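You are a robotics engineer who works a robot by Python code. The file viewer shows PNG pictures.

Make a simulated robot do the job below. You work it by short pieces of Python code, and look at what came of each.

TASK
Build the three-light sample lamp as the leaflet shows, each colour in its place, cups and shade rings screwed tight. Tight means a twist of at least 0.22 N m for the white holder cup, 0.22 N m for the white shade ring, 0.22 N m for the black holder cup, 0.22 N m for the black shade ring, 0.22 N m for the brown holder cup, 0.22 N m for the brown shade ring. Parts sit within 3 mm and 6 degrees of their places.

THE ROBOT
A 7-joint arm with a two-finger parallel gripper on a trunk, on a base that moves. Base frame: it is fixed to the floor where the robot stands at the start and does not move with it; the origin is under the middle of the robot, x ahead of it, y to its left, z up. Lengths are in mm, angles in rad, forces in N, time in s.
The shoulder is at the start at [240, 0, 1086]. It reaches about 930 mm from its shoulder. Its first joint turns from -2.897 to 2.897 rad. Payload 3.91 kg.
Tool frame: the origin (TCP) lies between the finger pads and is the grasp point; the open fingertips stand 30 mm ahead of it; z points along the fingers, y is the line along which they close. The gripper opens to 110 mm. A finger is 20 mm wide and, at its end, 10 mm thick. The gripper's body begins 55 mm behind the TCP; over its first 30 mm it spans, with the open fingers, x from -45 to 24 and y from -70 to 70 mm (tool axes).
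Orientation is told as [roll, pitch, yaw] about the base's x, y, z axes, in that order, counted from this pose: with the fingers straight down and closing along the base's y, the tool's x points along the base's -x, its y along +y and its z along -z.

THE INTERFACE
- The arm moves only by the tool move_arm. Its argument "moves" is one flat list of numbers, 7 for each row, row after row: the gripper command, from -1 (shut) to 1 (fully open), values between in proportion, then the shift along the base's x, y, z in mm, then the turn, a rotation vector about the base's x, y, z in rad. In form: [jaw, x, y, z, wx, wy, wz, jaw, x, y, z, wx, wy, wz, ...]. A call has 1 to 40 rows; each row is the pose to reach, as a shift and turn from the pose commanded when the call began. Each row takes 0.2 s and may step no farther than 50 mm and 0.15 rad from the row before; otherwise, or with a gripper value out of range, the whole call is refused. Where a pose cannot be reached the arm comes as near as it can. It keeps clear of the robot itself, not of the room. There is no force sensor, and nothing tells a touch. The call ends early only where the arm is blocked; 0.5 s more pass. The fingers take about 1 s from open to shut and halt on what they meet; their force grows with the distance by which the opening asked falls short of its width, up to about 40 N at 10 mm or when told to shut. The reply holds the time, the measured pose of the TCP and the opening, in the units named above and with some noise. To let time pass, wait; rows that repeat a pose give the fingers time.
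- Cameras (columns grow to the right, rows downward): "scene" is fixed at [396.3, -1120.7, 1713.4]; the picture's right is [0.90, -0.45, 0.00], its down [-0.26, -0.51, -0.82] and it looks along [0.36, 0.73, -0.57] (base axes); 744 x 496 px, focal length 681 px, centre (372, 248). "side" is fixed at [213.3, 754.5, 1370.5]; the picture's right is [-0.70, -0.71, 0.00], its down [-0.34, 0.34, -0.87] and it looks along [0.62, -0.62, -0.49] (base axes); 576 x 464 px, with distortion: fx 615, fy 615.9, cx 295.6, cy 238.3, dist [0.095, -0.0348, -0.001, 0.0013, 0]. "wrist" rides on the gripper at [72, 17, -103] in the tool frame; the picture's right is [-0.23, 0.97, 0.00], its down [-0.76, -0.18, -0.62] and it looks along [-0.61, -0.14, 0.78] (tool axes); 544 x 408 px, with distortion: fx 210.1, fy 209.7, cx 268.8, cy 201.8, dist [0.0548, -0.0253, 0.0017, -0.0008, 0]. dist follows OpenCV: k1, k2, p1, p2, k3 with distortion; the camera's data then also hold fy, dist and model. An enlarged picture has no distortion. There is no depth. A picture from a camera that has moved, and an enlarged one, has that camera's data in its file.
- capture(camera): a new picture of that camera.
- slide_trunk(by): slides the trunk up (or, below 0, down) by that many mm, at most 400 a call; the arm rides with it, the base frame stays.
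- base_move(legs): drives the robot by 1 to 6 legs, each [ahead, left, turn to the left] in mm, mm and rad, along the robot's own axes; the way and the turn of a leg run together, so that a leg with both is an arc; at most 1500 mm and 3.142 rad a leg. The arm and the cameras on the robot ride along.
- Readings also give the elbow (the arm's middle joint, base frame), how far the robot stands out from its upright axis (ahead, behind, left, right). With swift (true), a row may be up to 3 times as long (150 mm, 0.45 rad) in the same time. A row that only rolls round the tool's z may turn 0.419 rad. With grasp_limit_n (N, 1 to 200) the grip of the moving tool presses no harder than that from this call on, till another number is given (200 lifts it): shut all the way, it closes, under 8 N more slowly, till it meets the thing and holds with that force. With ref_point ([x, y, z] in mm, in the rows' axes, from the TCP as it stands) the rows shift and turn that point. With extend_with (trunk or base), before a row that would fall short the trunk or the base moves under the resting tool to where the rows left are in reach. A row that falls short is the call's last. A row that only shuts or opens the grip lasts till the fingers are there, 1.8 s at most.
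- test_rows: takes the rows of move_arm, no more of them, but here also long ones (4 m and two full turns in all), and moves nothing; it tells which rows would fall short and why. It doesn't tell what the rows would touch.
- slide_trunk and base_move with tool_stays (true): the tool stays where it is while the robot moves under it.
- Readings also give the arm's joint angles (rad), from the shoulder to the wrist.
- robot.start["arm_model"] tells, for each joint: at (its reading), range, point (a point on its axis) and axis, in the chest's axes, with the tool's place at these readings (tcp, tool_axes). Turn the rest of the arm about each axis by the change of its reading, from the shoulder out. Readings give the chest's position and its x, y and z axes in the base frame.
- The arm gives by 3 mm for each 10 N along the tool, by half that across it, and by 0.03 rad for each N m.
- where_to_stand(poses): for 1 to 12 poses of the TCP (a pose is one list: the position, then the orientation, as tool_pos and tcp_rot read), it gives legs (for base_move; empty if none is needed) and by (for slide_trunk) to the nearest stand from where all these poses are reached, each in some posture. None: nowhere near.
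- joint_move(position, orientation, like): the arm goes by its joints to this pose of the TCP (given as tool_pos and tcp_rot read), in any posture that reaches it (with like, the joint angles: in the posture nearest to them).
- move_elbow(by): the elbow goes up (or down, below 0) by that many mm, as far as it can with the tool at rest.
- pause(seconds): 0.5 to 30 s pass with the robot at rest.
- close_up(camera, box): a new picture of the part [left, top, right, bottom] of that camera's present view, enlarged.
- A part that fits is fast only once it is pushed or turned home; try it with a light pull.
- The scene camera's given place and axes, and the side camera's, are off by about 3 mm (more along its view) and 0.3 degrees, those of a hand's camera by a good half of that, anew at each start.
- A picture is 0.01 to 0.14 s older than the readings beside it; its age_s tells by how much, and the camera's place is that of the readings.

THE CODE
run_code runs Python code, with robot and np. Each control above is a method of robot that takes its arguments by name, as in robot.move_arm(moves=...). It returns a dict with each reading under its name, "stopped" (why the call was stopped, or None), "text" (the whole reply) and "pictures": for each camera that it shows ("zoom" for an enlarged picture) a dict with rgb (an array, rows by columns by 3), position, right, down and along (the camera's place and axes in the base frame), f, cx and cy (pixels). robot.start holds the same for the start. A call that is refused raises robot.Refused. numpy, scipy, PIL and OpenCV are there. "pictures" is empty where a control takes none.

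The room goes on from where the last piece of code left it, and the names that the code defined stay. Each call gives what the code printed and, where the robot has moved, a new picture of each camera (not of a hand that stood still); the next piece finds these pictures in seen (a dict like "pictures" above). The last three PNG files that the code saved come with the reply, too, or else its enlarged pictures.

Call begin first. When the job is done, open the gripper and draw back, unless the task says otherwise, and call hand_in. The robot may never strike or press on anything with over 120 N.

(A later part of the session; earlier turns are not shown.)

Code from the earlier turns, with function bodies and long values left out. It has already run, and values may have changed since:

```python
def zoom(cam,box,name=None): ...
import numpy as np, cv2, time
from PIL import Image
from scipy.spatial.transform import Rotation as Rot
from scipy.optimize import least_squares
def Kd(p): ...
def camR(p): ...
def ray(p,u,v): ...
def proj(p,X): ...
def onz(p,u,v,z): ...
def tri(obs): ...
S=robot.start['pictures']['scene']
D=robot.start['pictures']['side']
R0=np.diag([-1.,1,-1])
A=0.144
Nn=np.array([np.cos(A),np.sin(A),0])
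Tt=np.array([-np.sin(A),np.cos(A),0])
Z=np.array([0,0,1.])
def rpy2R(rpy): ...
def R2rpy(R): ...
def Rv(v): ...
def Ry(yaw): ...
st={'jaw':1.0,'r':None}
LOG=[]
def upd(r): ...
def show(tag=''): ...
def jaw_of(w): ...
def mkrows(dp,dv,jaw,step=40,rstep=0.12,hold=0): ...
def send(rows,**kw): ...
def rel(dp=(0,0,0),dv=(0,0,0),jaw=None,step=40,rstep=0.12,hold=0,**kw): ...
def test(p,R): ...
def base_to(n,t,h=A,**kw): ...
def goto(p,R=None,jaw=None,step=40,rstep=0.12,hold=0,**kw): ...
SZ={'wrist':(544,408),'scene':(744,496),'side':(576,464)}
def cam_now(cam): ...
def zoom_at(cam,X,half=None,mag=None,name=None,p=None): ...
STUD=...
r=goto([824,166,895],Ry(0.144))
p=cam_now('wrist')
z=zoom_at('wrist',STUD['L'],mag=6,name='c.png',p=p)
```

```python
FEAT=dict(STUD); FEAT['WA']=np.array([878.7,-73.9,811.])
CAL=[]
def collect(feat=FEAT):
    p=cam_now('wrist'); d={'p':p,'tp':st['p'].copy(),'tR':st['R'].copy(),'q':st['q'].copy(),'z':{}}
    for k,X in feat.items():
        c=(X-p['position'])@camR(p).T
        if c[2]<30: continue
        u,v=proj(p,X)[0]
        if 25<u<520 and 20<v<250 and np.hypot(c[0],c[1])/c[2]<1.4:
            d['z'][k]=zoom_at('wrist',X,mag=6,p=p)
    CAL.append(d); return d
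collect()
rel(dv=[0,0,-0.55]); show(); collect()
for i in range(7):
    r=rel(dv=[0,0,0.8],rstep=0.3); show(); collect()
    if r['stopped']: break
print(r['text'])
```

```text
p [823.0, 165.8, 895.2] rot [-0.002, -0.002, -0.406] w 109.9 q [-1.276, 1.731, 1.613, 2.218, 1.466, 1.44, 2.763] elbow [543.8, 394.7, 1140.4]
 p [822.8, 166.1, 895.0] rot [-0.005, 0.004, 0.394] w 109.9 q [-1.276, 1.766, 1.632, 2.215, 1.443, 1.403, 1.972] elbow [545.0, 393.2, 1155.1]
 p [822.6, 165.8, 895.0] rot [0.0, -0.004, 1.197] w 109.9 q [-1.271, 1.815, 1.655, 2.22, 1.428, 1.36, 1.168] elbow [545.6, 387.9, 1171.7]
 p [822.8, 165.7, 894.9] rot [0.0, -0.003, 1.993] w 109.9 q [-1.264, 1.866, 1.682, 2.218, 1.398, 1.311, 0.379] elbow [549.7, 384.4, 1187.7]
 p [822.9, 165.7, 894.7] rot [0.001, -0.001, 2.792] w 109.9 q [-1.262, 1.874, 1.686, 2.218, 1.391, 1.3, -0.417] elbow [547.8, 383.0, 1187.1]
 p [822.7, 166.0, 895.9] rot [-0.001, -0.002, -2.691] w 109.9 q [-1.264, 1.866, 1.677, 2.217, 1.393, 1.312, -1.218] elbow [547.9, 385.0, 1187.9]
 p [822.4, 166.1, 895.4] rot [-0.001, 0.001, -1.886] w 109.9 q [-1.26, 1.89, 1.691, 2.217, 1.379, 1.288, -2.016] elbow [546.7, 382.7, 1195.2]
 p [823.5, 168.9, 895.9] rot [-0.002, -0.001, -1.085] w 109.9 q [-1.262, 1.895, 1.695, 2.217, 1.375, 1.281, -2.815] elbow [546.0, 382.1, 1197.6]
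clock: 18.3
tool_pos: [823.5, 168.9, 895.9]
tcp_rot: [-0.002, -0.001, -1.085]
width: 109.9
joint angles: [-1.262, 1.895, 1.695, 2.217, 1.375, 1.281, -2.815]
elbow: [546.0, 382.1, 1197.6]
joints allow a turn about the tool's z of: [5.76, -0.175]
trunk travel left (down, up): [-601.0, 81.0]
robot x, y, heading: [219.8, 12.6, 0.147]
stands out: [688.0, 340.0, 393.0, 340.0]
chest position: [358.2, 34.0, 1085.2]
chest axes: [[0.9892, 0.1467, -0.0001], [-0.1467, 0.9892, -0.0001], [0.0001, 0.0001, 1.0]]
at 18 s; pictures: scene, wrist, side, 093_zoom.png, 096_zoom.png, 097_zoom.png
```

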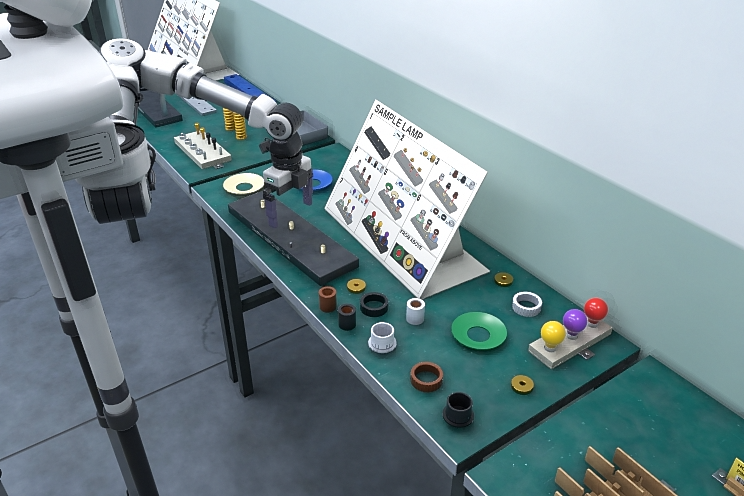

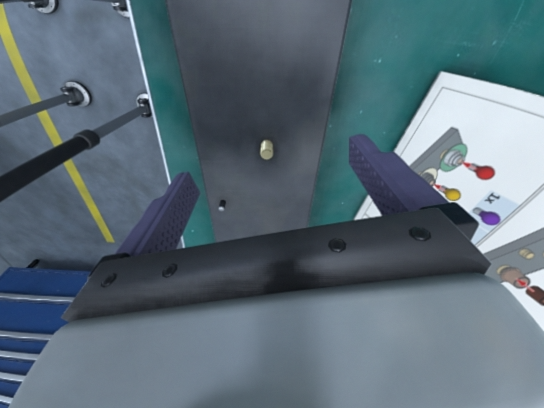

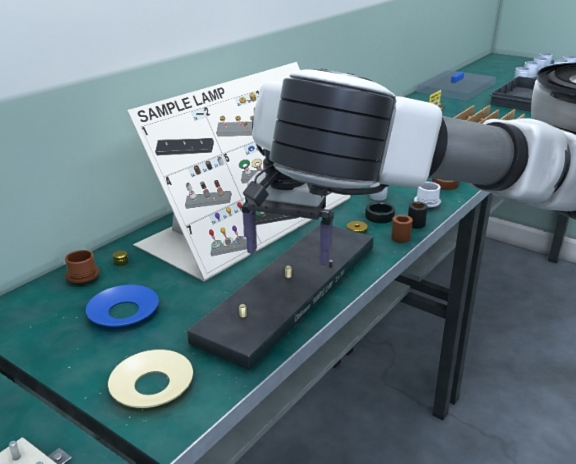

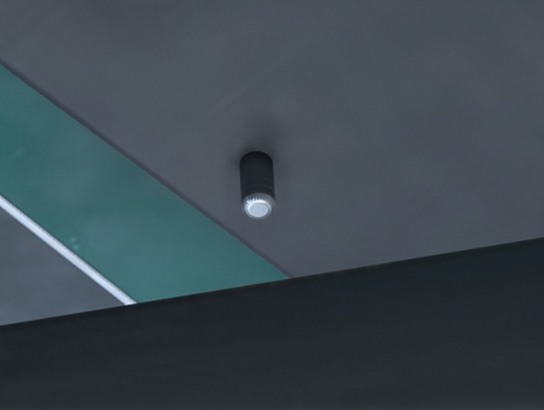

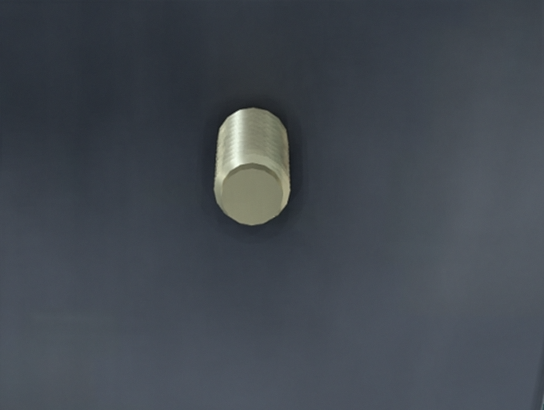

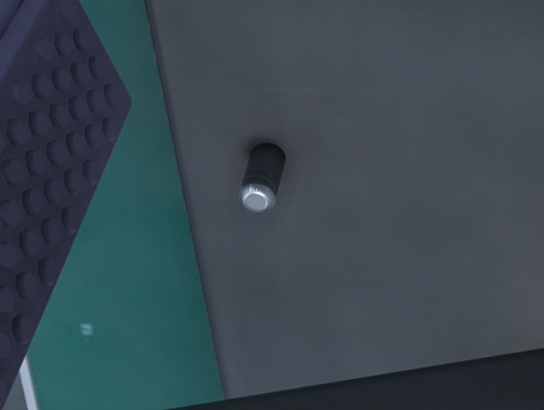

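```python
rel(dp=[0,0,50]); collect()
for i in range(6):
    r=rel(dv=[0,0,-0.85],rstep=0.3); collect()
show()
for P,rp in [([800,230,930],[0,0,0.144]),([795,288,890],[0,0,0.3]),([830,100,890],[0,0.2,0.2]),([852,44,890],[0,0,0.5]),([870,-30,900],[0.2,0,0.5]),([850,40,940],[-0.2,-0.1,0.8]),([824,166,885],[0,0,0.144])]:
    goto(P,rpy2R(rp)); show(); collect()
print(len(CAL),[list(d['z']) for d in CAL])
# hand camera's mount as the data give it
ts=np.array([R.T@(cp-p) for p,R,cp,cR in LOG]); print(ts.mean(0),ts.std(0),np.median(ts,0))
Ms=Rot.from_matrix([R.T@cR.T for p,R,cp,cR in LOG]); Mm=Ms.mean(); print(Mm.as_matrix().T, (Ms*Mm.inv()).as_rotvec().std(0))
print(np.round(ts,1))
```

```text
p [820.9, 166.6, 944.7] rot [-0.005, 0.003, 0.091] w 109.9 q [-1.271, 1.618, 1.419, 2.203, 1.438, 1.663, 2.257] elbow [543.5, 398.6, 1110.7]
 p [799.9, 229.6, 930.1] rot [0.001, -0.004, 0.143] w 109.9 q [-1.436, 1.59, 1.449, 2.197, 1.487, 1.658, 2.381] elbow [488.0, 410.9, 1101.2]
 p [795.6, 289.8, 890.0] rot [-0.003, 0.0, 0.302] w 109.9 q [-1.529, 1.543, 1.539, 2.11, 1.574, 1.613, 2.407] elbow [454.4, 410.8, 1079.2]
 p [831.0, 97.8, 889.7] rot [0.005, 0.2, 0.2] w 109.9 q [-1.044, 1.524, 1.567, 2.107, 1.431, 1.691, 2.014] elbow [622.4, 369.3, 1081.8]
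 p [852.4, 44.9, 891.9] rot [0.003, 0.004, 0.5] w 109.9 q [-0.934, 1.548, 1.567, 2.18, 1.583, 1.587, 1.543] elbow [659.7, 347.2, 1091.2]
 p [868.6, -30.8, 899.6] rot [0.197, -0.001, 0.502] w 109.9 q [-0.593, 1.625, 1.602, 2.007, 1.499, 1.714, 1.377] elbow [744.6, 266.1, 1119.1]
 p [851.2, 41.9, 939.3] rot [-0.197, -0.106, 0.795] w 109.9 q [-1.026, 1.559, 1.449, 2.321, 1.667, 1.52, 1.21] elbow [629.0, 367.3, 1099.6]
 p [824.7, 166.2, 884.4] rot [-0.008, 0.004, 0.15] w 109.9 q [-1.274, 1.548, 1.585, 2.21, 1.588, 1.569, 2.203] elbow [545.3, 397.2, 1091.4]
23 [['L', 'M', 'R', 'P', 'WA'], ['M', 'R', 'P'], ['L', 'M', 'R', 'P'], ['L', 'M', 'P'], ['M', 'P'], ['L', 'M', 'P'], ['L', 'M', 'R', 'P'], ['M', 'R', 'P'], ['M', 'P'], ['M', 'R', 'P'], ['M', 'R', 'P', 'WA'], ['L', 'M', 'R', 'P', 'WA'], ['L', 'M', 'P'], ['L', 'M', 'P'], ['L', 'M', 'R', 'P'], ['L', 'M', 'R', 'P', 'WA'], ['L', 'M', 'R', 'P', 'WA'], ['L', 'M'], ['M', 'R', 'P', 'WA'], ['M', 'R', 'P', 'WA'], ['M', 'R', 'P', 'WA'], ['L', 'M', 'R', 'P', 'WA'], ['L', 'M', 'R', 'P', 'WA']]
code14:10: RuntimeWarning: Mean of empty slice.
  ts=np.array([R.T@(cp-p) for p,R,cp,cR in LOG]); print(ts.mean(0),ts.std(0),np.median(ts,0))
numpy/_core/_methods.py:144: RuntimeWarning: invalid value encountered in scalar divide
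  ret = ret.dtype.type(ret / rcount)
numpy/_core/_methods.py:222: RuntimeWarning: Degrees of freedom <= 0 for slice
  ret = _var(a, axis=axis, dtype=dtype, out=out, ddof=ddof,
numpy/_core/_methods.py:180: RuntimeWarning: invalid value encountered in divide
  arrmean = um.true_divide(arrmean, div, out=arrmean,
numpy/_core/_methods.py:214: RuntimeWarning: invalid value encountered in scalar divide
  ret = ret.dtype.type(ret / rcount)
numpy/_core/fromnumeric.py:3860: RuntimeWarning: Mean of empty slice.
  return _methods._mean(a, axis=axis, dtype=dtype,
nan nan nan
Traceback (most recent call last):
  File "code14", line 11, in <module>
    Ms=Rot.from_matrix([R.T@cR.T for p,R,cp,cR in LOG]); Mm=Ms.mean(); print(Mm.as_matrix().T, (Ms*Mm.inv()).as_rotvec().std(0))
ValueError: Expected `matrix` to have shape (3, 3) or (N, 3, 3), got (0,)
at 34 s; pictures: scene, wrist, side, 180_zoom.png, 181_zoom.png, 182_zoom.png
```

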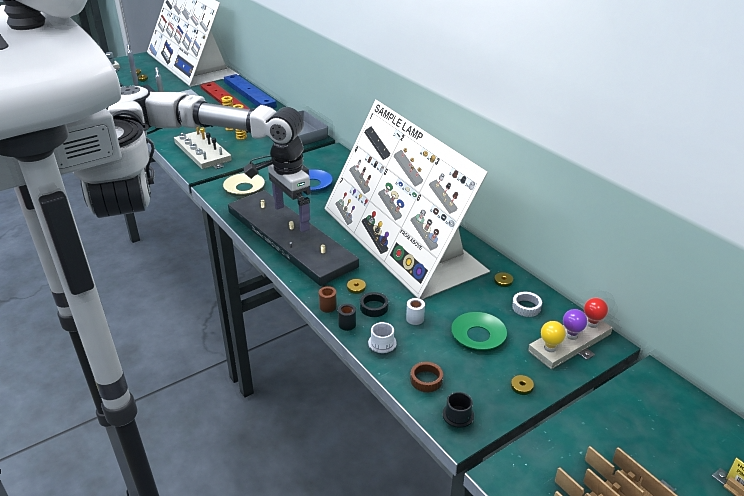

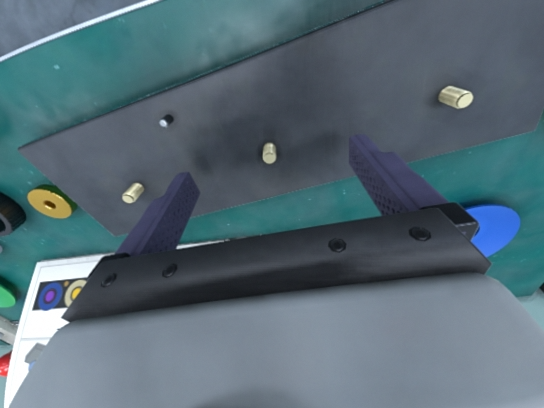

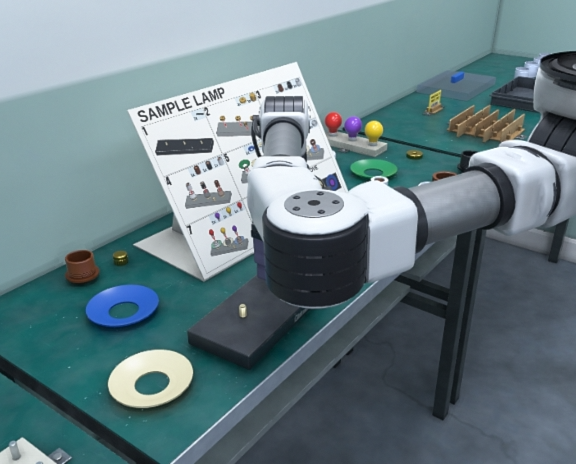

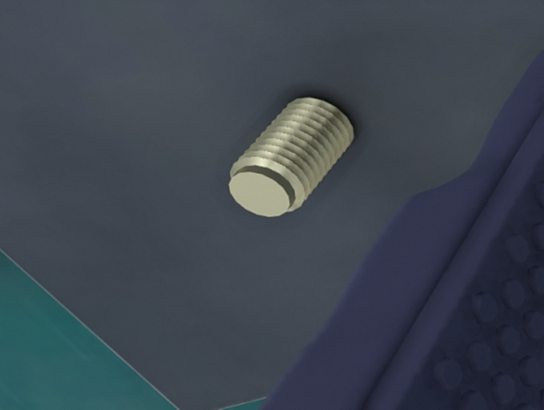

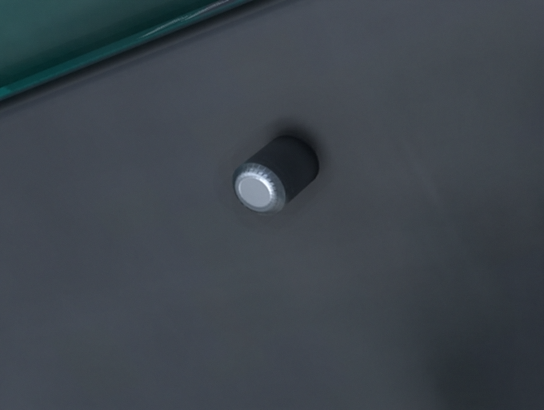

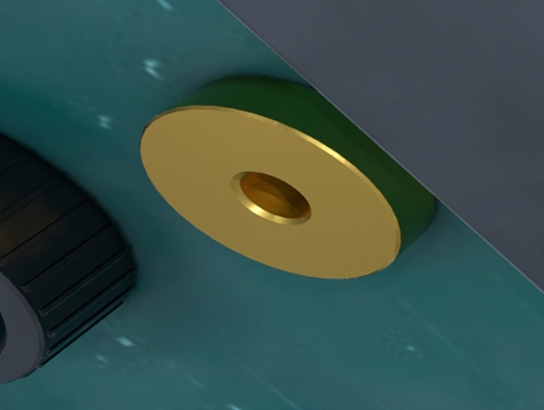

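```python
from scipy.ndimage import map_coordinates, gaussian_filter
ts=np.array([d['tR'].T@(d['p']['position']-d['tp']) for d in CAL]); print(ts.mean(0),ts.std(0))
Ms=Rot.from_matrix([d['tR'].T@camR(d['p']).T for d in CAL]); Mm=Ms.mean(); print(Mm.as_matrix().T, (Ms*Mm.inv()).as_rotvec().std(0))
print(np.round(np.array([d['p']['position']-d['tp']-d['tR']@ts.mean(0) for d in CAL]),1).T)
def basis(n):
    n=np.array(n,float);n/=np.linalg.norm(n); a=np.cross(n,[0,1,0.]); a/=np.linalg.norm(a); return a,np.cross(n,a)
def circ(C,r,n=Z,N=72,th=None):
    a,b=basis(n); th=np.linspace(0,2*np.pi,N,endpoint=False) if th is None else th
    return np.array(C)+r*(np.outer(np.cos(th),a)+np.outer(np.sin(th),b))
def edges(z,C,r,n=Z,w=8,N=90,minG=2.0,sig=0.8,mask=None,pol=0):
    if '_g' not in z: z['_g']=gaussian_filter(z['rgb'].astype(float),(sig,sig,0))
    g=z['_g']; P3=circ(C,r,n,N); P=proj(z,P3); T=np.roll(P,-1,0)-np.roll(P,1,0); Nr=np.stack([T[:,1],-T[:,0]],1); Nr/=np.linalg.norm(Nr,axis=1)[:,None]
    Nr*=np.sign(((P-P.mean(0))*Nr).sum(1))[:,None]
    s=np.arange(-w-1,w+1.01,0.25); out=[]
    for i in range(N):
        if mask is not None and not mask(P3[i]): continue
        q=P[i]+np.outer(s,Nr[i])
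        if q.min()<1 or q[:,0].max()>g.shape[1]-2 or q[:,1].max()>g.shape[0]-4: continue
        v=np.stack([map_coordinates(g[...,c],[q[:,1],q[:,0]],order=1) for c in range(3)],1)
        dv=(v[8:]-v[:-8])/2; G=np.linalg.norm(dv,axis=1)
        if pol: G=G*(np.sign(dv.sum(1))==pol)
        j=G.argmax()
        if G[j]<minG or j==0 or j==len(G)-1: continue
        lo,hi=max(0,j-4),min(len(G),j+5); ww=np.maximum(G[lo:hi]-0.6*G[j],0); jj=(ww*np.arange(lo,hi)).sum()/ww.sum()
        out.append(P[i]+(s[4]+0.25*jj)*Nr[i])
    return np.array(out).reshape(-1,2)
def rays(z,pts):
    K,d=Kd(z); x=(pts-K[:2,2])/[K[0,0],K[1,1]]
    return np.c_[x,np.ones(len(x))]@camR(z)
def circ_res(z,pts,C,r,n=Z):
    # distance in px of the points from the projected circle
    P=proj(z,circ(C,r,n,240)); d=pts[:,None]-P[None]; j=(d**2).sum(2).argmin(1)
    T=P[(j+1)%240]-P[j-1]; Nr=np.stack([T[:,1],-T[:,0]],1); Nr/=np.linalg.norm(Nr,axis=1)[:,None]
    Nr*=np.sign(((P[j]-P.mean(0))*Nr).sum(1))[:,None]
    return ((pts-P[j])*Nr).sum(1)
def blob(z,uv,tol=5):
    g=cv2.GaussianBlur(z['rgb'],(0,0),1.0); m=np.zeros((g.shape[0]+2,g.shape[1]+2),np.uint8)
    cv2.floodFill(g.copy(),m,(int(uv[0]),int(uv[1])),0,(tol,)*3,(tol,)*3,4|cv2.FLOODFILL_FIXED_RANGE|cv2.FLOODFILL_MASK_ONLY|(1<<8))
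    m=m[1:-1,1:-1]; ys,xs=np.nonzero(m); return np.array([xs.mean(),ys.mean()]),len(xs)
def draw(z,circles=(),pts=None,name=None,lines=()):
    im=np.ascontiguousarray(z['rgb'].copy())
    for c in circles:
        P=proj(z,circ(*c,N=120) if len(c)==3 else circ(c[0],c[1],Z,120))
        for q in P[::2]:
            if abs(q).max()<3000: cv2.circle(im,(int(round(q[0])),int(round(q[1]))),0,(255,0,0),-1)
    for L in lines:
        P=proj(z,L); cv2.polylines(im,[np.round(P).astype(np.int32)],False,(255,0,255),1)
    if pts is not None:
        for q in pts: cv2.circle(im,(int(round(q[0])),int(round(q[1]))),0,(0,255,0),-1)
    if name: Image.fromarray(im).save(name)
    return im
tiles=[];OBS=[]
for i,d in enumerate(CAL):
    for k,z in d['z'].items():
        if k=='WA': continue
        uv=proj(z,FEAT[k])[0]+[-14,-12]; c,nn=blob(z,uv)
        r0=4.2 if k!='P' else 1.8
        ex=cv2.contourArea(proj(z,circ(FEAT[k],r0)).astype(np.float32))
        if not 0.5<nn/ex<1.5: print('skip',i,k,round(nn/ex,2),end='; '); continue
        C=onz(z,c[0],c[1],FEAT[k][2]); r=r0
        for w in (4,2):
            e=edges(z,C,r,w=w,N=48)
            f=least_squares(lambda x:circ_res(z,e,[x[0],x[1],C[2]],x[2]),[C[0],C[1],r],loss='soft_l1',f_scale=0.4,diff_step=1e-5)
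            C=np.array([f.x[0],f.x[1],C[2]]); r=f.x[2]
        uv=proj(z,C)[0]; OBS.append((i,k,z,uv,r,np.sqrt(np.mean(f.fun**2))))
        im=draw(z,[(C,r)]); u,v=uv.astype(int); tiles.append(cv2.resize(im[v-50:v+50,u-50:u+50],(100,100)))
print(len(OBS))
while len(tiles)%10: tiles.append(np.zeros((100,100,3),np.uint8))
Image.fromarray(np.vstack([np.hstack(tiles[i:i+10]) for i in range(0,len(tiles),10)])).save('a.png')
print([(o[0],o[1],round(o[4],2),round(o[5],1)) for o in OBS].__str__().replace('np.float64',''))
```

```text
[  72.3681   16.5398 -102.9497] [1.0084 0.7859 0.5509]
[[-0.2275  0.9738  0.0005]
 [-0.7616 -0.1776 -0.6232]
 [-0.6068 -0.1422  0.782 ]] [0.0012 0.0014 0.0012]
[[ 0.5  1.  -0.5  0.1 -0.7  0.6  2.3  0.3 -0.5  0.   0.5  1.6 -0.2  0.3 -1.4  1.8  2.3 -0.3  0.6  0.5  0.2 -0.3 -0.2]
 [-1.   0.4 -0.  -0.1 -0.7 -0.  -0.6 -0.8 -2.4 -0.2 -0.2 -0.8 -0.4 -1.5 -0.5 -0.8  0.4 -0.4 -0.2 -0.8 -0.1 -0.5 -1.2]
 [-0.1  0.5  0.5  0.   1.  -0.4 -0.3  0.1 -0.1  0.  -0.3  0.4  1.1 -0.9 -0.9 -0.6 -0.7 -0.3  0.7 -0.6 -0.   0.6 -0. ]]
skip 3 L 36.9; skip 4 M 0.0; skip 4 P 0.06; skip 5 L 0.0; skip 5 P 0.0; skip 6 M 0.29; skip 6 P 0.0; skip 7 M 0.32; skip 7 R 46.0; skip 7 P 2.76; skip 8 P 0.0; skip 9 M 0.27; skip 9 P 0.0; skip 10 M 0.49; skip 10 P 0.03; skip 11 P 0.0; skip 12 L 0.0; skip 12 M 0.0; skip 12 P 0.05; skip 13 L 0.0; skip 13 P 0.0; skip 14 L 17.85; skip 14 P 0.0; skip 15 M 0.34; skip 16 P 0.46; skip 18 M 4.77; skip 18 R 0.45; skip 20 M 0.0; skip 20 R 0.38; skip 20 P 0.12; skip 21 L 0.0; skip 21 M 35.75; skip 21 P 0.15; 42
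[(0, 'L', (3.94), (0.3)), (0, 'M', (3.97), (0.5)), (0, 'R', (3.97), (0.3)), (0, 'P', (2.0), (0.6)), (1, 'M', (4.31), (0.9)), (1, 'R', (3.98), (0.2)), (1, 'P', (1.96), (0.8)), (2, 'L', (3.94), (0.3)), (2, 'M', (4.3), (0.6)), (2, 'R', (3.97), (0.3)), (2, 'P', (1.97), (0.5)), (3, 'M', (3.97), (0.8)), (3, 'P', (1.74), (0.7)), (5, 'M', (3.93), (0.2)), (6, 'L', (3.96), (0.2)), (6, 'R', (3.94), (0.2)), (8, 'M', (4.29), (0.7)), (9, 'R', (3.98), (0.2)), (10, 'R', (3.96), (0.3)), (11, 'L', (3.97), (0.2)), (11, 'M', (4.32), (0.7)), (11, 'R', (3.94), (0.2)), (13, 'M', (3.97), (0.2)), (14, 'M', (4.02), (0.7)), (14, 'R', (3.97), (0.3)), (15, 'L', (3.95), (0.3)), (15, 'R', (3.98), (0.3)), (15, 'P', (2.02), (0.4)), (16, 'L', (3.94), (0.3)), (16, 'M', (3.96), (0.3)), (16, 'R', (3.97), (0.3)), (17, 'L', (4.26), (0.5)), (17, 'M', (3.96), (0.3)), (18, 'P', (1.74), (0.6)), (19, 'M', (3.94), (0.2)), (19, 'R', (3.97), (0.5)), (19, 'P', (1.88), (0.7)), (21, 'R', (3.97), (0.3)), (22, 'L', (3.92), (0.3)), (22, 'M', (3.94), (0.4)), (22, 'R', (3.94), (0.3)), (22, 'P', (1.97), (0.4))]
at 34 s; pictures: a.png
```

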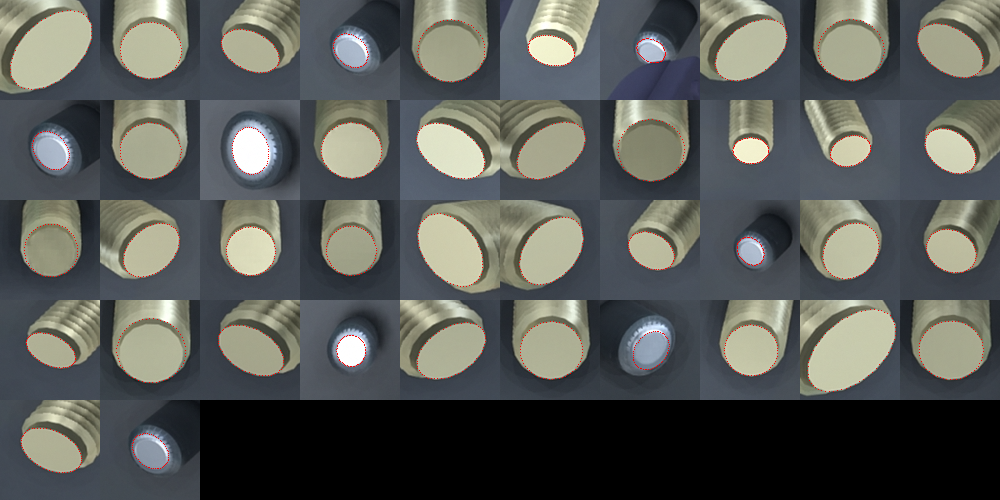

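```python
def corr(p,x):
    q={k:v for k,v in p.items()}; R=camR(p)
    R2=(R.T@Rv(x[3:6])).T
    q['position']=np.array(p['position'])+R.T@x[:3]; q['right'],q['down'],q['along']=R2
    return q
keys=['L','M','R','P']
def BA(obs):
    def res(x):
        return np.concatenate([proj(corr(z,x[:6]),x[6+3*keys.index(k):9+3*keys.index(k)])[0]-uv for i,k,z,uv,r,e in obs])
    f=least_squares(res,np.r_[np.zeros(6),np.concatenate([FEAT[k] for k in keys])],loss='soft_l1',f_scale=1.0,x_scale=np.r_[[1]*3,[0.01]*3,[1]*12])
    cov=np.linalg.inv(f.jac.T@f.jac)*np.mean(f.fun**2)
    print('mount',f.x[:6],'sd',np.sqrt(np.diag(cov))[:6],'rms',np.sqrt(np.mean(f.fun**2))); print(f.x[6:].reshape(-1,3), np.sqrt(np.diag(cov))[6:9]); return f
good=[o for o in OBS if (o[1]!='P' and abs(o[4]-3.96)<0.08) or o[1]=='P']
f=BA(good)
print(np.round(f.fun.reshape(-1,2),1).T)
```

```text
mount [ 0.2085 -0.3154  3.9233  0.0079  0.0049 -0.0035] sd [1.2301 2.0905 2.1176 0.0058 0.005  0.0029] rms 3.391588196812046
[[793.1665 287.4662 842.3723]
 [822.5567 166.3129 842.528 ]
 [852.593   44.8346 842.4764]
 [794.5711  95.0328 837.3746]] [0.4437 0.7927 2.9218]
[[ 0.1  6.9  7.2  6.3 -1.9 -5.9 -2.   3.3  0.9  0.2 -0.6  1.8  0.8 -3.7  0.2  5.9  0.3 -1.2 -0.6 -7.  -5.7  2.6  4.5  3.2 -5.4 -6.7 -8.8 -0.9  0.   0.  -1.2
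   0.4 -6.6  5.6  5.3 -0.2 -0.8]
 [ 3.4 -1.1  0.4  2.8 -2.1 -1.6  1.6  0.   2.2 -0.1 -5.7 -4.1 -0.2  2.3  1.7 -0.2 -0.5  1.8  0.6  1.5  4.2 -1.1  0.7  1.4 -5.4 -5.1 -2.2  1.9 -0.   0.4  0.4
  -3.1 -5.3 -0.4 -2.4  1.  -0.1]]
at 34 s; pictures: none, as the robot has not moved
```

```python
tm=ts.mean(0)
def stud_uv(z,k,C0=None):
    uv=proj(z,f0[k])[0] if C0 is None else proj(z,C0)[0]
    c,nn=blob(z,uv); C=onz(z,c[0],c[1],f0[k][2]); r=3.95
    for w in (3,2):
        e=edges(z,C,r,w=w,N=48)
        ff=least_squares(lambda x:circ_res(z,e,[x[0],x[1],C[2]],x[2]),[C[0],C[1],r],loss='soft_l1',f_scale=0.4,diff_step=1e-5)
        C=np.array([ff.x[0],ff.x[1],C[2]]); r=ff.x[2]
    return C,r,proj(z,C)[0]
f0={k:f.x[6+3*i:9+3*i] for i,k in enumerate(keys)}; MX=f.x[:6].copy()
box=[405,60,496,128]
for rep in range(4):
    rel(dp=[0,0,0]) if rep<2 else (rel(dp=[0,0,8]),rel(dp=[0,0,-8]))
    print('move ',st['r']['tool_pos'],st['r']['tcp_rot'],st['r']['joint angles'])
    for j in range(2):
        z=zoom('wrist',box); C,r_,uv=stud_uv(corr(z,MX),'L')
        Rt=camR(z).T@Mm.as_matrix().T
        print('   cam',z['position']-Rt@tm,R2rpy(Rt),'uv',uv,'C',C)
        r=robot.pause(seconds=0.5); print('  pause',r['tool_pos'],r['tcp_rot'])
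```

```text
move  [824.7, 166.1, 884.5] [-0.008, 0.004, 0.152] [-1.274, 1.548, 1.585, 2.211, 1.588, 1.569, 2.199]
   cam [824.3507 165.0822 884.4133] [-0.0071  0.0049  0.153 ] uv [352.3887 250.1546] C [793.1565 287.0021 842.3723]
  pause [824.7, 166.0, 884.5] [-0.008, 0.004, 0.152]
   cam [824.0322 165.8189 884.4151] [-0.0057  0.006   0.1546] uv [353.2821 249.9338] C [792.6312 287.971  842.3723]
  pause [824.7, 166.0, 884.5] [-0.008, 0.004, 0.152]
move  [824.7, 166.0, 884.5] [-0.008, 0.004, 0.152] [-1.274, 1.548, 1.585, 2.211, 1.588, 1.569, 2.199]
   cam [824.0328 165.9205 884.4154] [-0.0059  0.006   0.1547] uv [353.2782 250.1465] C [792.6273 288.0609 842.3723]
  pause [824.7, 166.0, 884.5] [-0.008, 0.004, 0.152]
   cam [824.0323 165.9171 884.4153] [-0.0058  0.006   0.1546] uv [353.3851 250.1854] C [792.6433 288.0774 842.3723]
  pause [824.7, 166.0, 884.5] [-0.008, 0.004, 0.152]
move  [823.4, 165.4, 885.7] [-0.008, 0.004, 0.152] [-1.274, 1.55, 1.585, 2.211, 1.588, 1.567, 2.199]
   cam [823.9547 165.8102 884.6316] [-0.0059  0.0058  0.1546] uv [352.6455 251.2735] C [792.7388 288.1109 842.3723]
  pause [823.2, 165.4, 886.0] [-0.008, 0.004, 0.152]
   cam [823.7408 165.8222 884.821 ] [-0.0058  0.0059  0.1546] uv [350.3081 252.5358] C [792.6827 288.1122 842.3723]
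  pause [823.2, 165.4, 886.0] [-0.008, 0.004, 0.152]
move  [824.4, 166.0, 885.7] [-0.008, 0.004, 0.152] [-1.274, 1.552, 1.587, 2.211, 1.587, 1.566, 2.197]
   cam [824.0549 165.7165 884.8314] [-0.0059  0.0058  0.1546] uv [352.1322 249.6036] C [792.723  288.0545 842.3723]
  pause [824.3, 165.9, 885.8] [-0.008, 0.004, 0.152]
   cam [823.9369 165.6207 884.9183] [-0.0059  0.006   0.1547] uv [352.0835 250.425 ] C [792.6931 288.0616 842.3723]
  pause [824.3, 165.9, 885.8] [-0.008, 0.004, 0.152]
at 41 s; pictures: scene, wrist, side, 198_zoom.png, 202_zoom.png, 204_zoom.png
```

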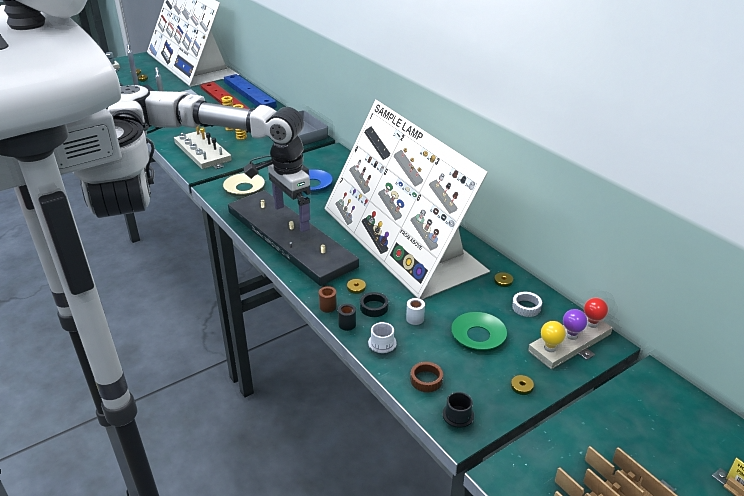

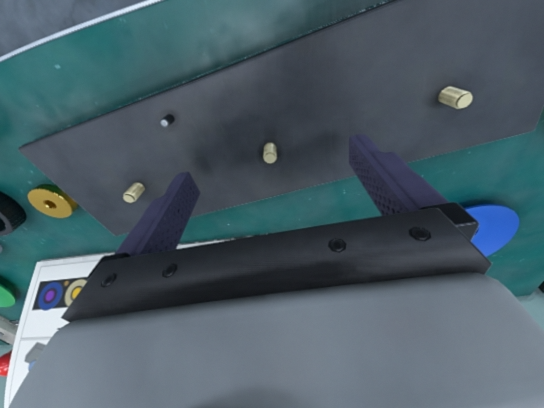

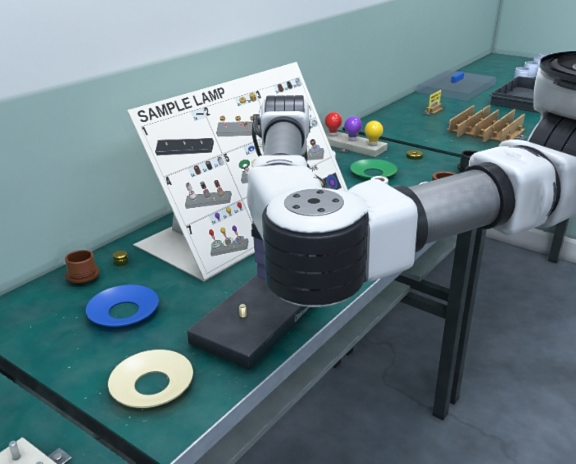

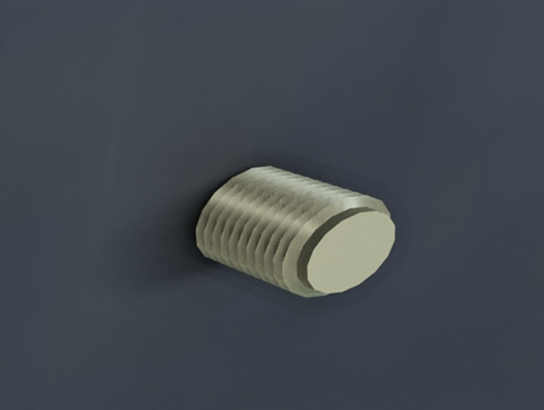

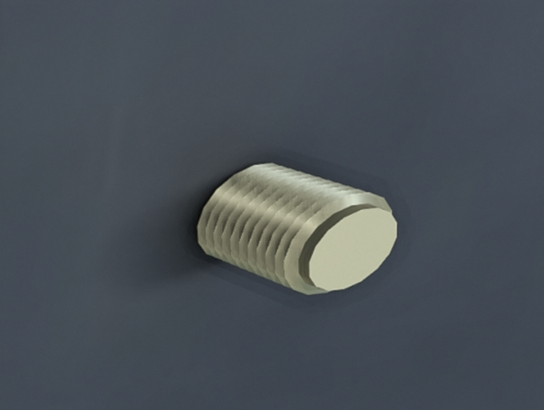

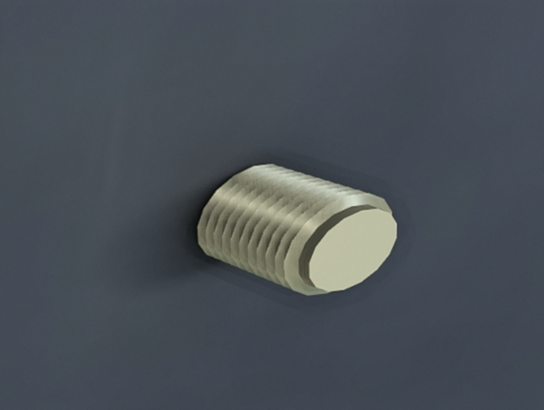

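```python
def search(z,C,r,n=Z,rad=25,N=60,mask=None,cap=12):
    # coarse image shift of a projected circle with the best edge support
    g=gaussian_filter(z['rgb'].astype(float),(1,1,0)); gy,gx=np.gradient(g,axis=(0,1))
    P3=circ(C,r,n,N); P=proj(z,P3); T=np.roll(P,-1,0)-np.roll(P,1,0); Nr=np.stack([T[:,1],-T[:,0]],1); Nr/=np.linalg.norm(Nr,axis=1)[:,None]
    o=np.arange(-rad,rad+1); sc=np.zeros((len(o),len(o))); H,W=g.shape[:2]
    for X,q,nr in zip(P3,P,Nr):
        if mask is not None and not mask(X): continue
        yy=np.round(q[1]+o).astype(int); xx=np.round(q[0]+o).astype(int)
        ok=np.outer((yy>=0)&(yy<H-3),(xx>=0)&(xx<W)); ix=np.ix_(np.clip(yy,0,H-1),np.clip(xx,0,W-1))
        a=np.linalg.norm(gx[ix]*nr[0]+gy[ix]*nr[1],axis=2); b=np.linalg.norm(gx[ix]*nr[1]-gy[ix]*nr[0],axis=2)
        sc+=ok*np.sqrt(np.clip(a-b,0,cap))
    j=np.unravel_index(sc.argmax(),sc.shape); return np.array([o[j[1]],o[j[0]]]),sc.max()/N/np.sqrt(cap)
def find_stud(z,C0,r=3.96,rad=20):
    sh,sc=search(z,C0,r,rad=rad); uv=proj(z,C0)[0]+sh; C=onz(z,uv[0],uv[1],C0[2])
    for w in (2.5,1.5):
        e=edges(z,C,r,w=w,N=48)
        if len(e)<15: return None
        ff=least_squares(lambda x:circ_res(z,e,[x[0],x[1],C[2]],r),C[:2],loss='soft_l1',f_scale=0.3,diff_step=1e-5)
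        C=np.array([ff.x[0],ff.x[1],C[2]])
    return C,proj(z,C)[0],sc,np.sqrt(np.mean(ff.fun**2)),len(e)
OBS=[];tiles=[]
for i,d in enumerate(CAL):
    for k,z in d['z'].items():
        if k=='WA': continue
        zc=corr(z,MX); r=3.96 if k!='P' else 1.98
        o=find_stud(zc,f0[k],r)
        if o is None or o[2]<0.7: continue
        OBS.append((i,k,z,o[1],r,o[3])); im=draw(zc,[(o[0],r)]); u,v=o[1].astype(int); tiles.append(im[v-45:v+45,u-45:u+45])
while len(tiles)%12: tiles.append(np.zeros((90,90,3),np.uint8))
Image.fromarray(np.vstack([np.hstack(tiles[i:i+12]) for i in range(0,len(tiles),12)])).save('a.png')
print(len(OBS))
Mn=Mm.as_matrix()   # tool <- camera (told mount)
def setpose(z,pos,R):
    q=dict(z); q['position']=pos; q['right'],q['down'],q['along']=R.T; return q
def BA2():
    nv=len(CAL)
    def res(x):
        mx=x[:6]; pts=x[6:18].reshape(4,3); tn=x[18:21]; rn=x[21:24]; E=x[24:].reshape(nv,6); out=[]
        cams=[]
        for d,e in zip(CAL,E):
            Rc=Rv(e[3:])@camR(d['p']).T; pc=d['p']['position']+e[:3]     # true pose of the told mount
            Rt=Rc@(Mn@Rv(rn)).T; pt=pc-Rt@tn
            out+=[e[:3]/0.55,e[3:]/0.001,(pt-d['tp'])/0.65,Rot.from_matrix(Rt@d['tR'].T).as_rotvec()/0.001]
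            cams.append((pc+Rc@mx[:3],Rc@Rv(mx[3:])))
        for i,k,z,uv,r,e in OBS:
            pc,Rc=cams[i]; c=(pts[keys.index(k)]-pc)@Rc
            out.append((z['f']*c[:2]/c[2]+[z['cx'],z['cy']]-uv)/(0.4 if k!='P' else 0.7))
        out+=[mx[:3]/2,mx[3:]/0.004,(tn-[72,17,-103])/0.3]
        return np.concatenate(out)
    x0=np.r_[MX,np.concatenate([f0[k] for k in keys]),tm,0,0,0,np.zeros(6*nv)]
    return least_squares(res,x0,loss='soft_l1',f_scale=2.0,x_scale='jac',max_nfev=30)
F=BA2(); cov=np.linalg.inv(F.jac.T@F.jac); sd=np.sqrt(np.diag(cov))
print(F.x[:6],sd[:6]); print(F.x[6:18].reshape(4,3),sd[6:18]); print(F.x[18:24],sd[18:24])
nv=len(CAL); print('pose res',F.fun[:12*nv].reshape(nv,12).std(0)); print('px res',np.round(F.fun[12*nv:-9].reshape(-1,2).T,1))
```

```text
70
[ 0.3761 -0.6413  1.3154 -0.0003  0.0033 -0.0003] [0.1955 0.7389 0.9554 0.0008 0.0011 0.0013]
[[792.6845 287.7687 845.3316]
 [822.041  166.4826 845.2932]
 [851.4973  44.9963 845.1408]
 [793.8193  95.4598 838.9361]] [0.2464 0.2491 1.1583 0.113  0.1078 1.1518 0.2198 0.2148 1.1468 0.1607 0.158  1.1513]
[  72.2686   16.6822 -102.9757    0.        0.        0.    ] [0.1762 0.1746 0.165  0.0003 0.0003 0.0003]
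pose res [1.1769 0.7967 0.7625 0.622  0.7734 0.8446 0.8294 1.0126 0.9382 0.7492 0.7428 0.9269]
px res [[ 0.1 -0.1 -0.3  0.7  0.2  0.3 -0.8  0.3 -0.4 -0.4  1.  -1.   1.7  0.6 -1.1 -0.2 -0.   0.4  0.2 -0.7 -0.2  1.6  0.3 -0.3 -0.2  0.4  0.   0.6 -1.4 -0.6  0.7
   0.1  0.2 -0.7 -0.1  1.8  0.2 -0.7  1.   1.2 -1.   0.2 -0.2 -0.6  1.3  0.2 -0.8  0.3  0.7  0.1 -0.3  0.7 -1.2  0.  -0.1 -0.6  1.   0.8 -0.1 -1.3 -0.3  2.1
  -4.6 -0.6 -0.9  3.   0.1  0.  -0.6  0.8]
 [ 0.2 -0.2 -0.3  0.5 -0.5 -0.2  1.2  0.  -0.7  0.   1.3  0.9 -1.   0.6 -0.7  0.  -1.   3.  -0.1  0.5 -0.7  0.8 -0.2  0.2  0.6 -1.8  0.1 -0.2  0.1  0.5 -1.4
   1.   0.2 -1.1  0.4  1.5 -0.6  0.8 -0.7 -0.2 -0.6  0.8 -1.1 -0.1  2.1 -0.2 -0.7  0.4  1.  -0.   0.4 -0.3 -0.1  0.4 -0.3 -0.5  0.7 -0.2 -1.   2.3  3.4 -0.3
  -5.1  0.2  1.  -5.2 -0.1 -0.3  0.2  0.5]]
at 41 s; pictures: a.png
```

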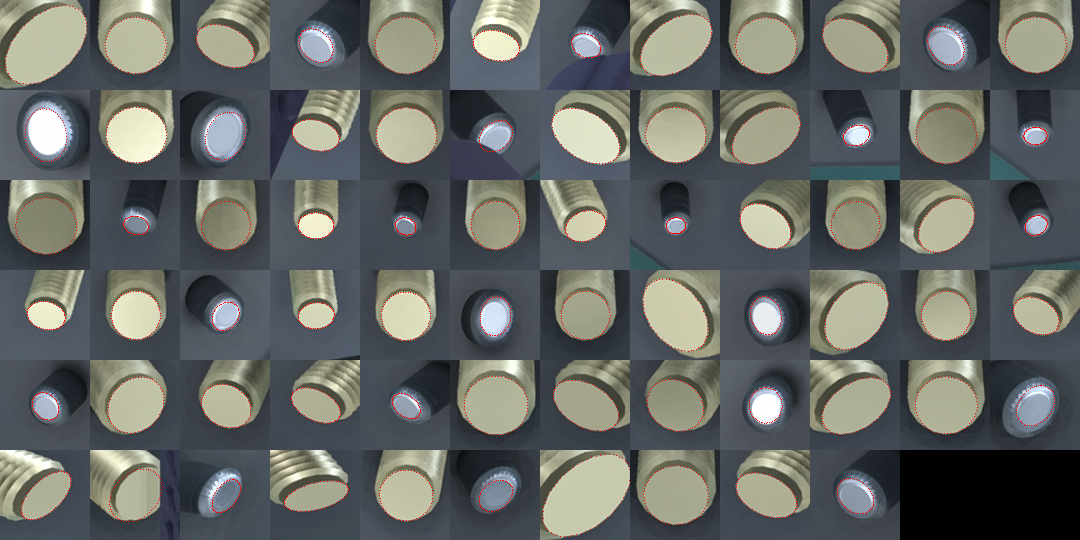

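```python
MX=F.x[:6].copy(); TN=F.x[18:21].copy(); Mn=Mm.as_matrix()@Rv(F.x[21:24])
STUD={k:F.x[6+3*i:9+3*i].copy() for i,k in enumerate(keys)}
def toolpose(p):
    Rt=camR(p).T@Mn.T; return np.array(p['position'])-Rt@TN,Rt
def toolcam(z):
    # the picture with its camera in tool axes
    return corr(setpose(z,TN,Mn),MX)
def zoom_tool(X,mag=6,name=None):
    p=cam_now('wrist'); pt,Rt=toolpose(p); return toolcam(zoom_at('wrist',pt+Rt@np.array(X,float),mag=mag,name=name,p=p))
def finger_lines(w):
    L=[]
    for s in (1,-1):
        y=s*w/2
        L.append(np.array([[10,y,-20],[10,y,30],[-10,y,30],[-10,y,-20]],float)); L.append(np.array([[10,y,30],[10,y+s*10,30],[10,y+s*10,0]],float))
    return L
rel(dp=[0,0,30])
fa=zoom_tool([0,57,20]); draw(fa,lines=finger_lines(110),name='a.png')
fb=zoom_tool([0,-57,20]); draw(fb,lines=finger_lines(110),name='b.png')
rel(jaw=jaw_of(30)); robot.pause(seconds=0.5); show()
fc=zoom_tool([0,0,20],mag=4); draw(fc,lines=finger_lines(st['w']),name='c.png')
```

```text
p [822.8, 165.2, 916.4] rot [-0.005, 0.004, 0.147] w 29.9 q [-1.272, 1.56, 1.529, 2.215, 1.548, 1.609, 2.197] elbow [548.0, 400.7, 1103.4]
at 44 s; pictures: scene, wrist, side, a.png, b.png, c.png
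```

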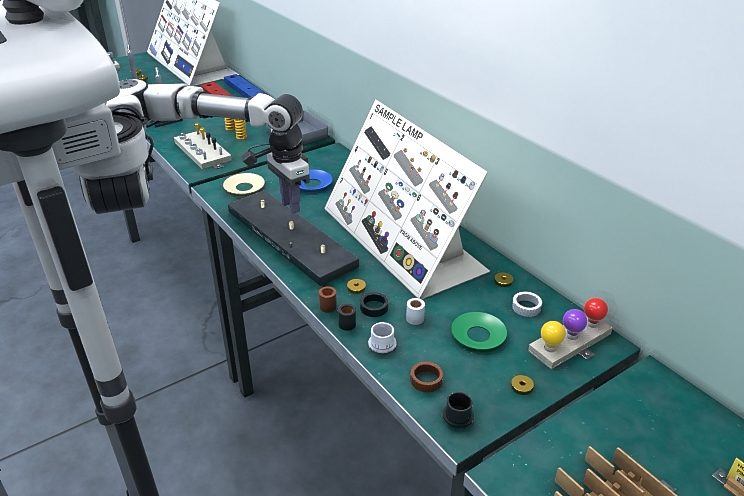

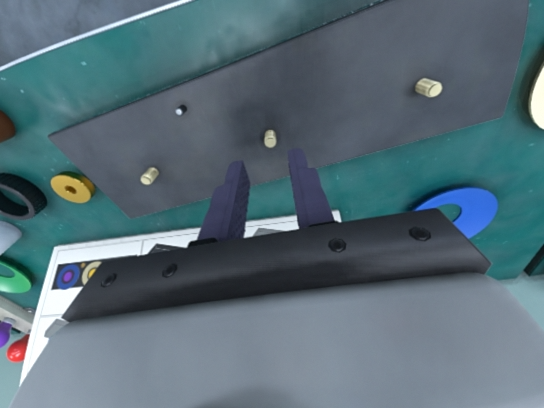

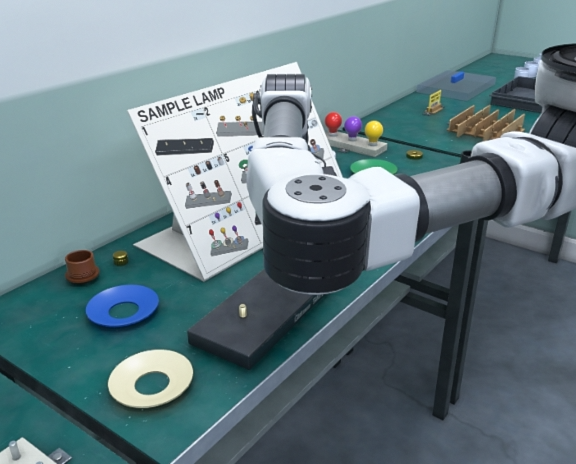

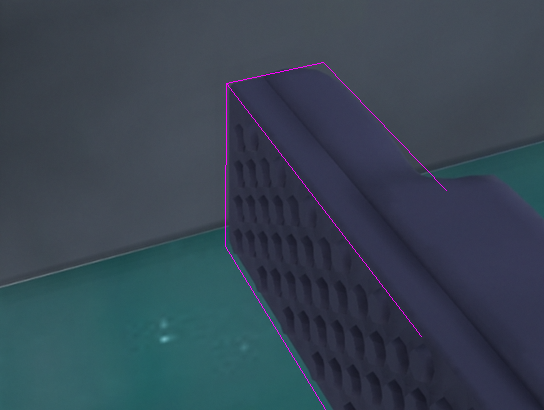

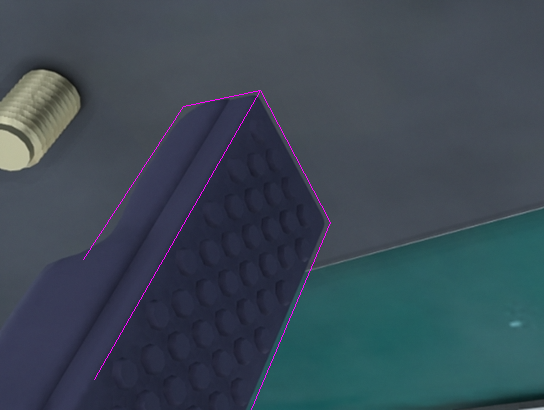

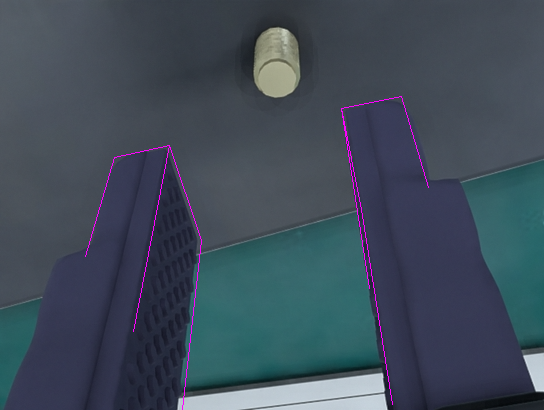

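```python
def fused(z):
    # picture with corrected mount; pose averaged with the tool reading
    pt,Rt=toolpose(z); dv=Rot.from_matrix(st['R']@Rt.T).as_rotvec()
    if np.linalg.norm(st['p']-pt)<4 and np.linalg.norm(dv)<0.01:
        pt=pt+0.45*(st['p']-pt); Rt=Rv(0.45*dv)@Rt
    q=corr(setpose(z,pt+Rt@TN,Rt@Mn),MX); q['tp']=pt; q['tR']=Rt; return q
PARTS={'wA':[878,-74,809],'sBr':[797.5,-106.4,841],'sBk':[810.2,-174.4,841],'sWh':[941,-219.6,841],'rBk':[882.2,-150.2,819],'cWh':[844.7,-261.2,843],
'rBr':[876.3,-376.5,819],'wB':[1023.6,-465.9,809],'cBk':[880,-477,843],'shG':[1030.7,-314.7,812],'rWh':[1167,-288,819],'wC':[1177,-193.7,809],
'bY':[1119,-421.6,856],'bP':[1179,-412.6,856],'bR':[1237.7,-401.8,856],'cBr':[1092,385.6,843],'knob':[1091,314.8,818],'shB':[964.3,387.7,812],'shC':[792,450.8,812]}
PARTS={k:np.array(v,float) for k,v in PARTS.items()}
HALF={'w':28,'s':30,'r':38,'c':40,'b':35,'k':22}
VIEWS={}
def visible(p,X,vmax=215):
    c=(np.array(X)-p['position'])@camR(p).T
    if c[2]<30 or np.hypot(c[0],c[1])/c[2]>1.35: return False
    u,v=proj(p,X)[0]; return 25<u<520 and 20<v<vmax+(272-u)*0.13
def look(names,maxd=330):
    p=cam_now('wrist'); out=[]
    for k in names:
        X=PARTS[k]
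        if visible(p,X) and np.linalg.norm(X-p['position'])<maxd:
            z=fused(zoom_at('wrist',X,half=65 if k.startswith('sh') else HALF[k[0]],p=p)); VIEWS.setdefault(k,[]).append(z); out.append(k)
    return out
def sheet(ims,name,cols=3,scale=1.0):
    ims=[cv2.resize(np.ascontiguousarray(i),None,fx=scale,fy=scale,interpolation=cv2.INTER_AREA) for i in ims]
    h=max(i.shape[0] for i in ims);w=max(i.shape[1] for i in ims); rows=int(np.ceil(len(ims)/cols)); o=np.zeros((rows*h,cols*w,3),np.uint8)
    for j,i in enumerate(ims): o[j//cols*h:j//cols*h+i.shape[0],j%cols*w:j%cols*w+i.shape[1]]=i
    Image.fromarray(o).save(name)
rel(jaw=1.0)
print(robot.move_elbow(by=80)['elbow']); upd(robot.pause(seconds=0.5))
near=['wA','sBr','sBk','sWh','rBk','cWh']
for P,y in [([860,-60,915],0.144),([860,-160,915],0.144),([870,-240,915],0.144),([850,-200,915],1.7),([850,-120,915],1.7),([840,-170,915],3.2)]:
    goto(P,Ry(y),rstep=0.14); show(); print(look(near))
sheet([z['rgb'] for z in VIEWS['wA']],'a.png',scale=0.6)
sheet([z['rgb'] for z in VIEWS['cWh']],'b.png',cols=2)
sheet([z['rgb'] for z in VIEWS['sBr']],'c.png',scale=0.6)
```

```text
[548.0, 391.7, 1183.6]
 p [862.2, -60.0, 913.4] rot [0.002, 0.004, 0.148] w 109.8 q [-0.634, 1.782, 1.665, 2.103, 1.431, 1.386, 1.695] elbow [733.5, 268.0, 1182.8]
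['wA', 'sBr', 'sBk', 'sWh', 'rBk', 'cWh']
 p [857.6, -160.9, 915.8] rot [0.002, -0.004, 0.145] w 109.8 q [-0.356, 1.777, 1.676, 1.988, 1.426, 1.396, 1.538] elbow [783.7, 188.3, 1179.1]
['wA', 'sBr', 'sBk', 'sWh', 'rBk', 'cWh']
 p [871.9, -241.3, 914.4] rot [-0.003, -0.001, 0.143] w 109.8 q [-0.133, 1.756, 1.691, 1.798, 1.419, 1.412, 1.504] elbow [807.2, 113.2, 1168.9]
['wA', 'sBk', 'sWh', 'rBk', 'cWh']
 p [848.6, -197.9, 916.4] rot [0.001, -0.004, 1.699] w 109.8 q [-0.241, 1.866, 1.745, 1.95, 1.353, 1.309, -0.065] elbow [790.4, 148.0, 1206.6]
['sBk', 'sWh', 'rBk', 'cWh']
 p [850.1, -121.1, 913.9] rot [-0.001, 0.006, 1.699] w 109.8 q [-0.466, 1.901, 1.731, 2.075, 1.349, 1.272, 0.042] elbow [756.7, 218.7, 1219.0]
['wA', 'sBr', 'sBk', 'rBk']
 p [838.8, -168.7, 915.0] rot [0.001, 0.0, -3.082] w 109.8 q [-0.328, 1.897, 1.742, 2.032, 1.344, 1.278, -1.553] elbow [778.6, 173.1, 1216.3]
['wA', 'sBr', 'sBk', 'rBk', 'cWh']
at 57 s; pictures: scene, wrist, side, a.png, b.png, c.png
```

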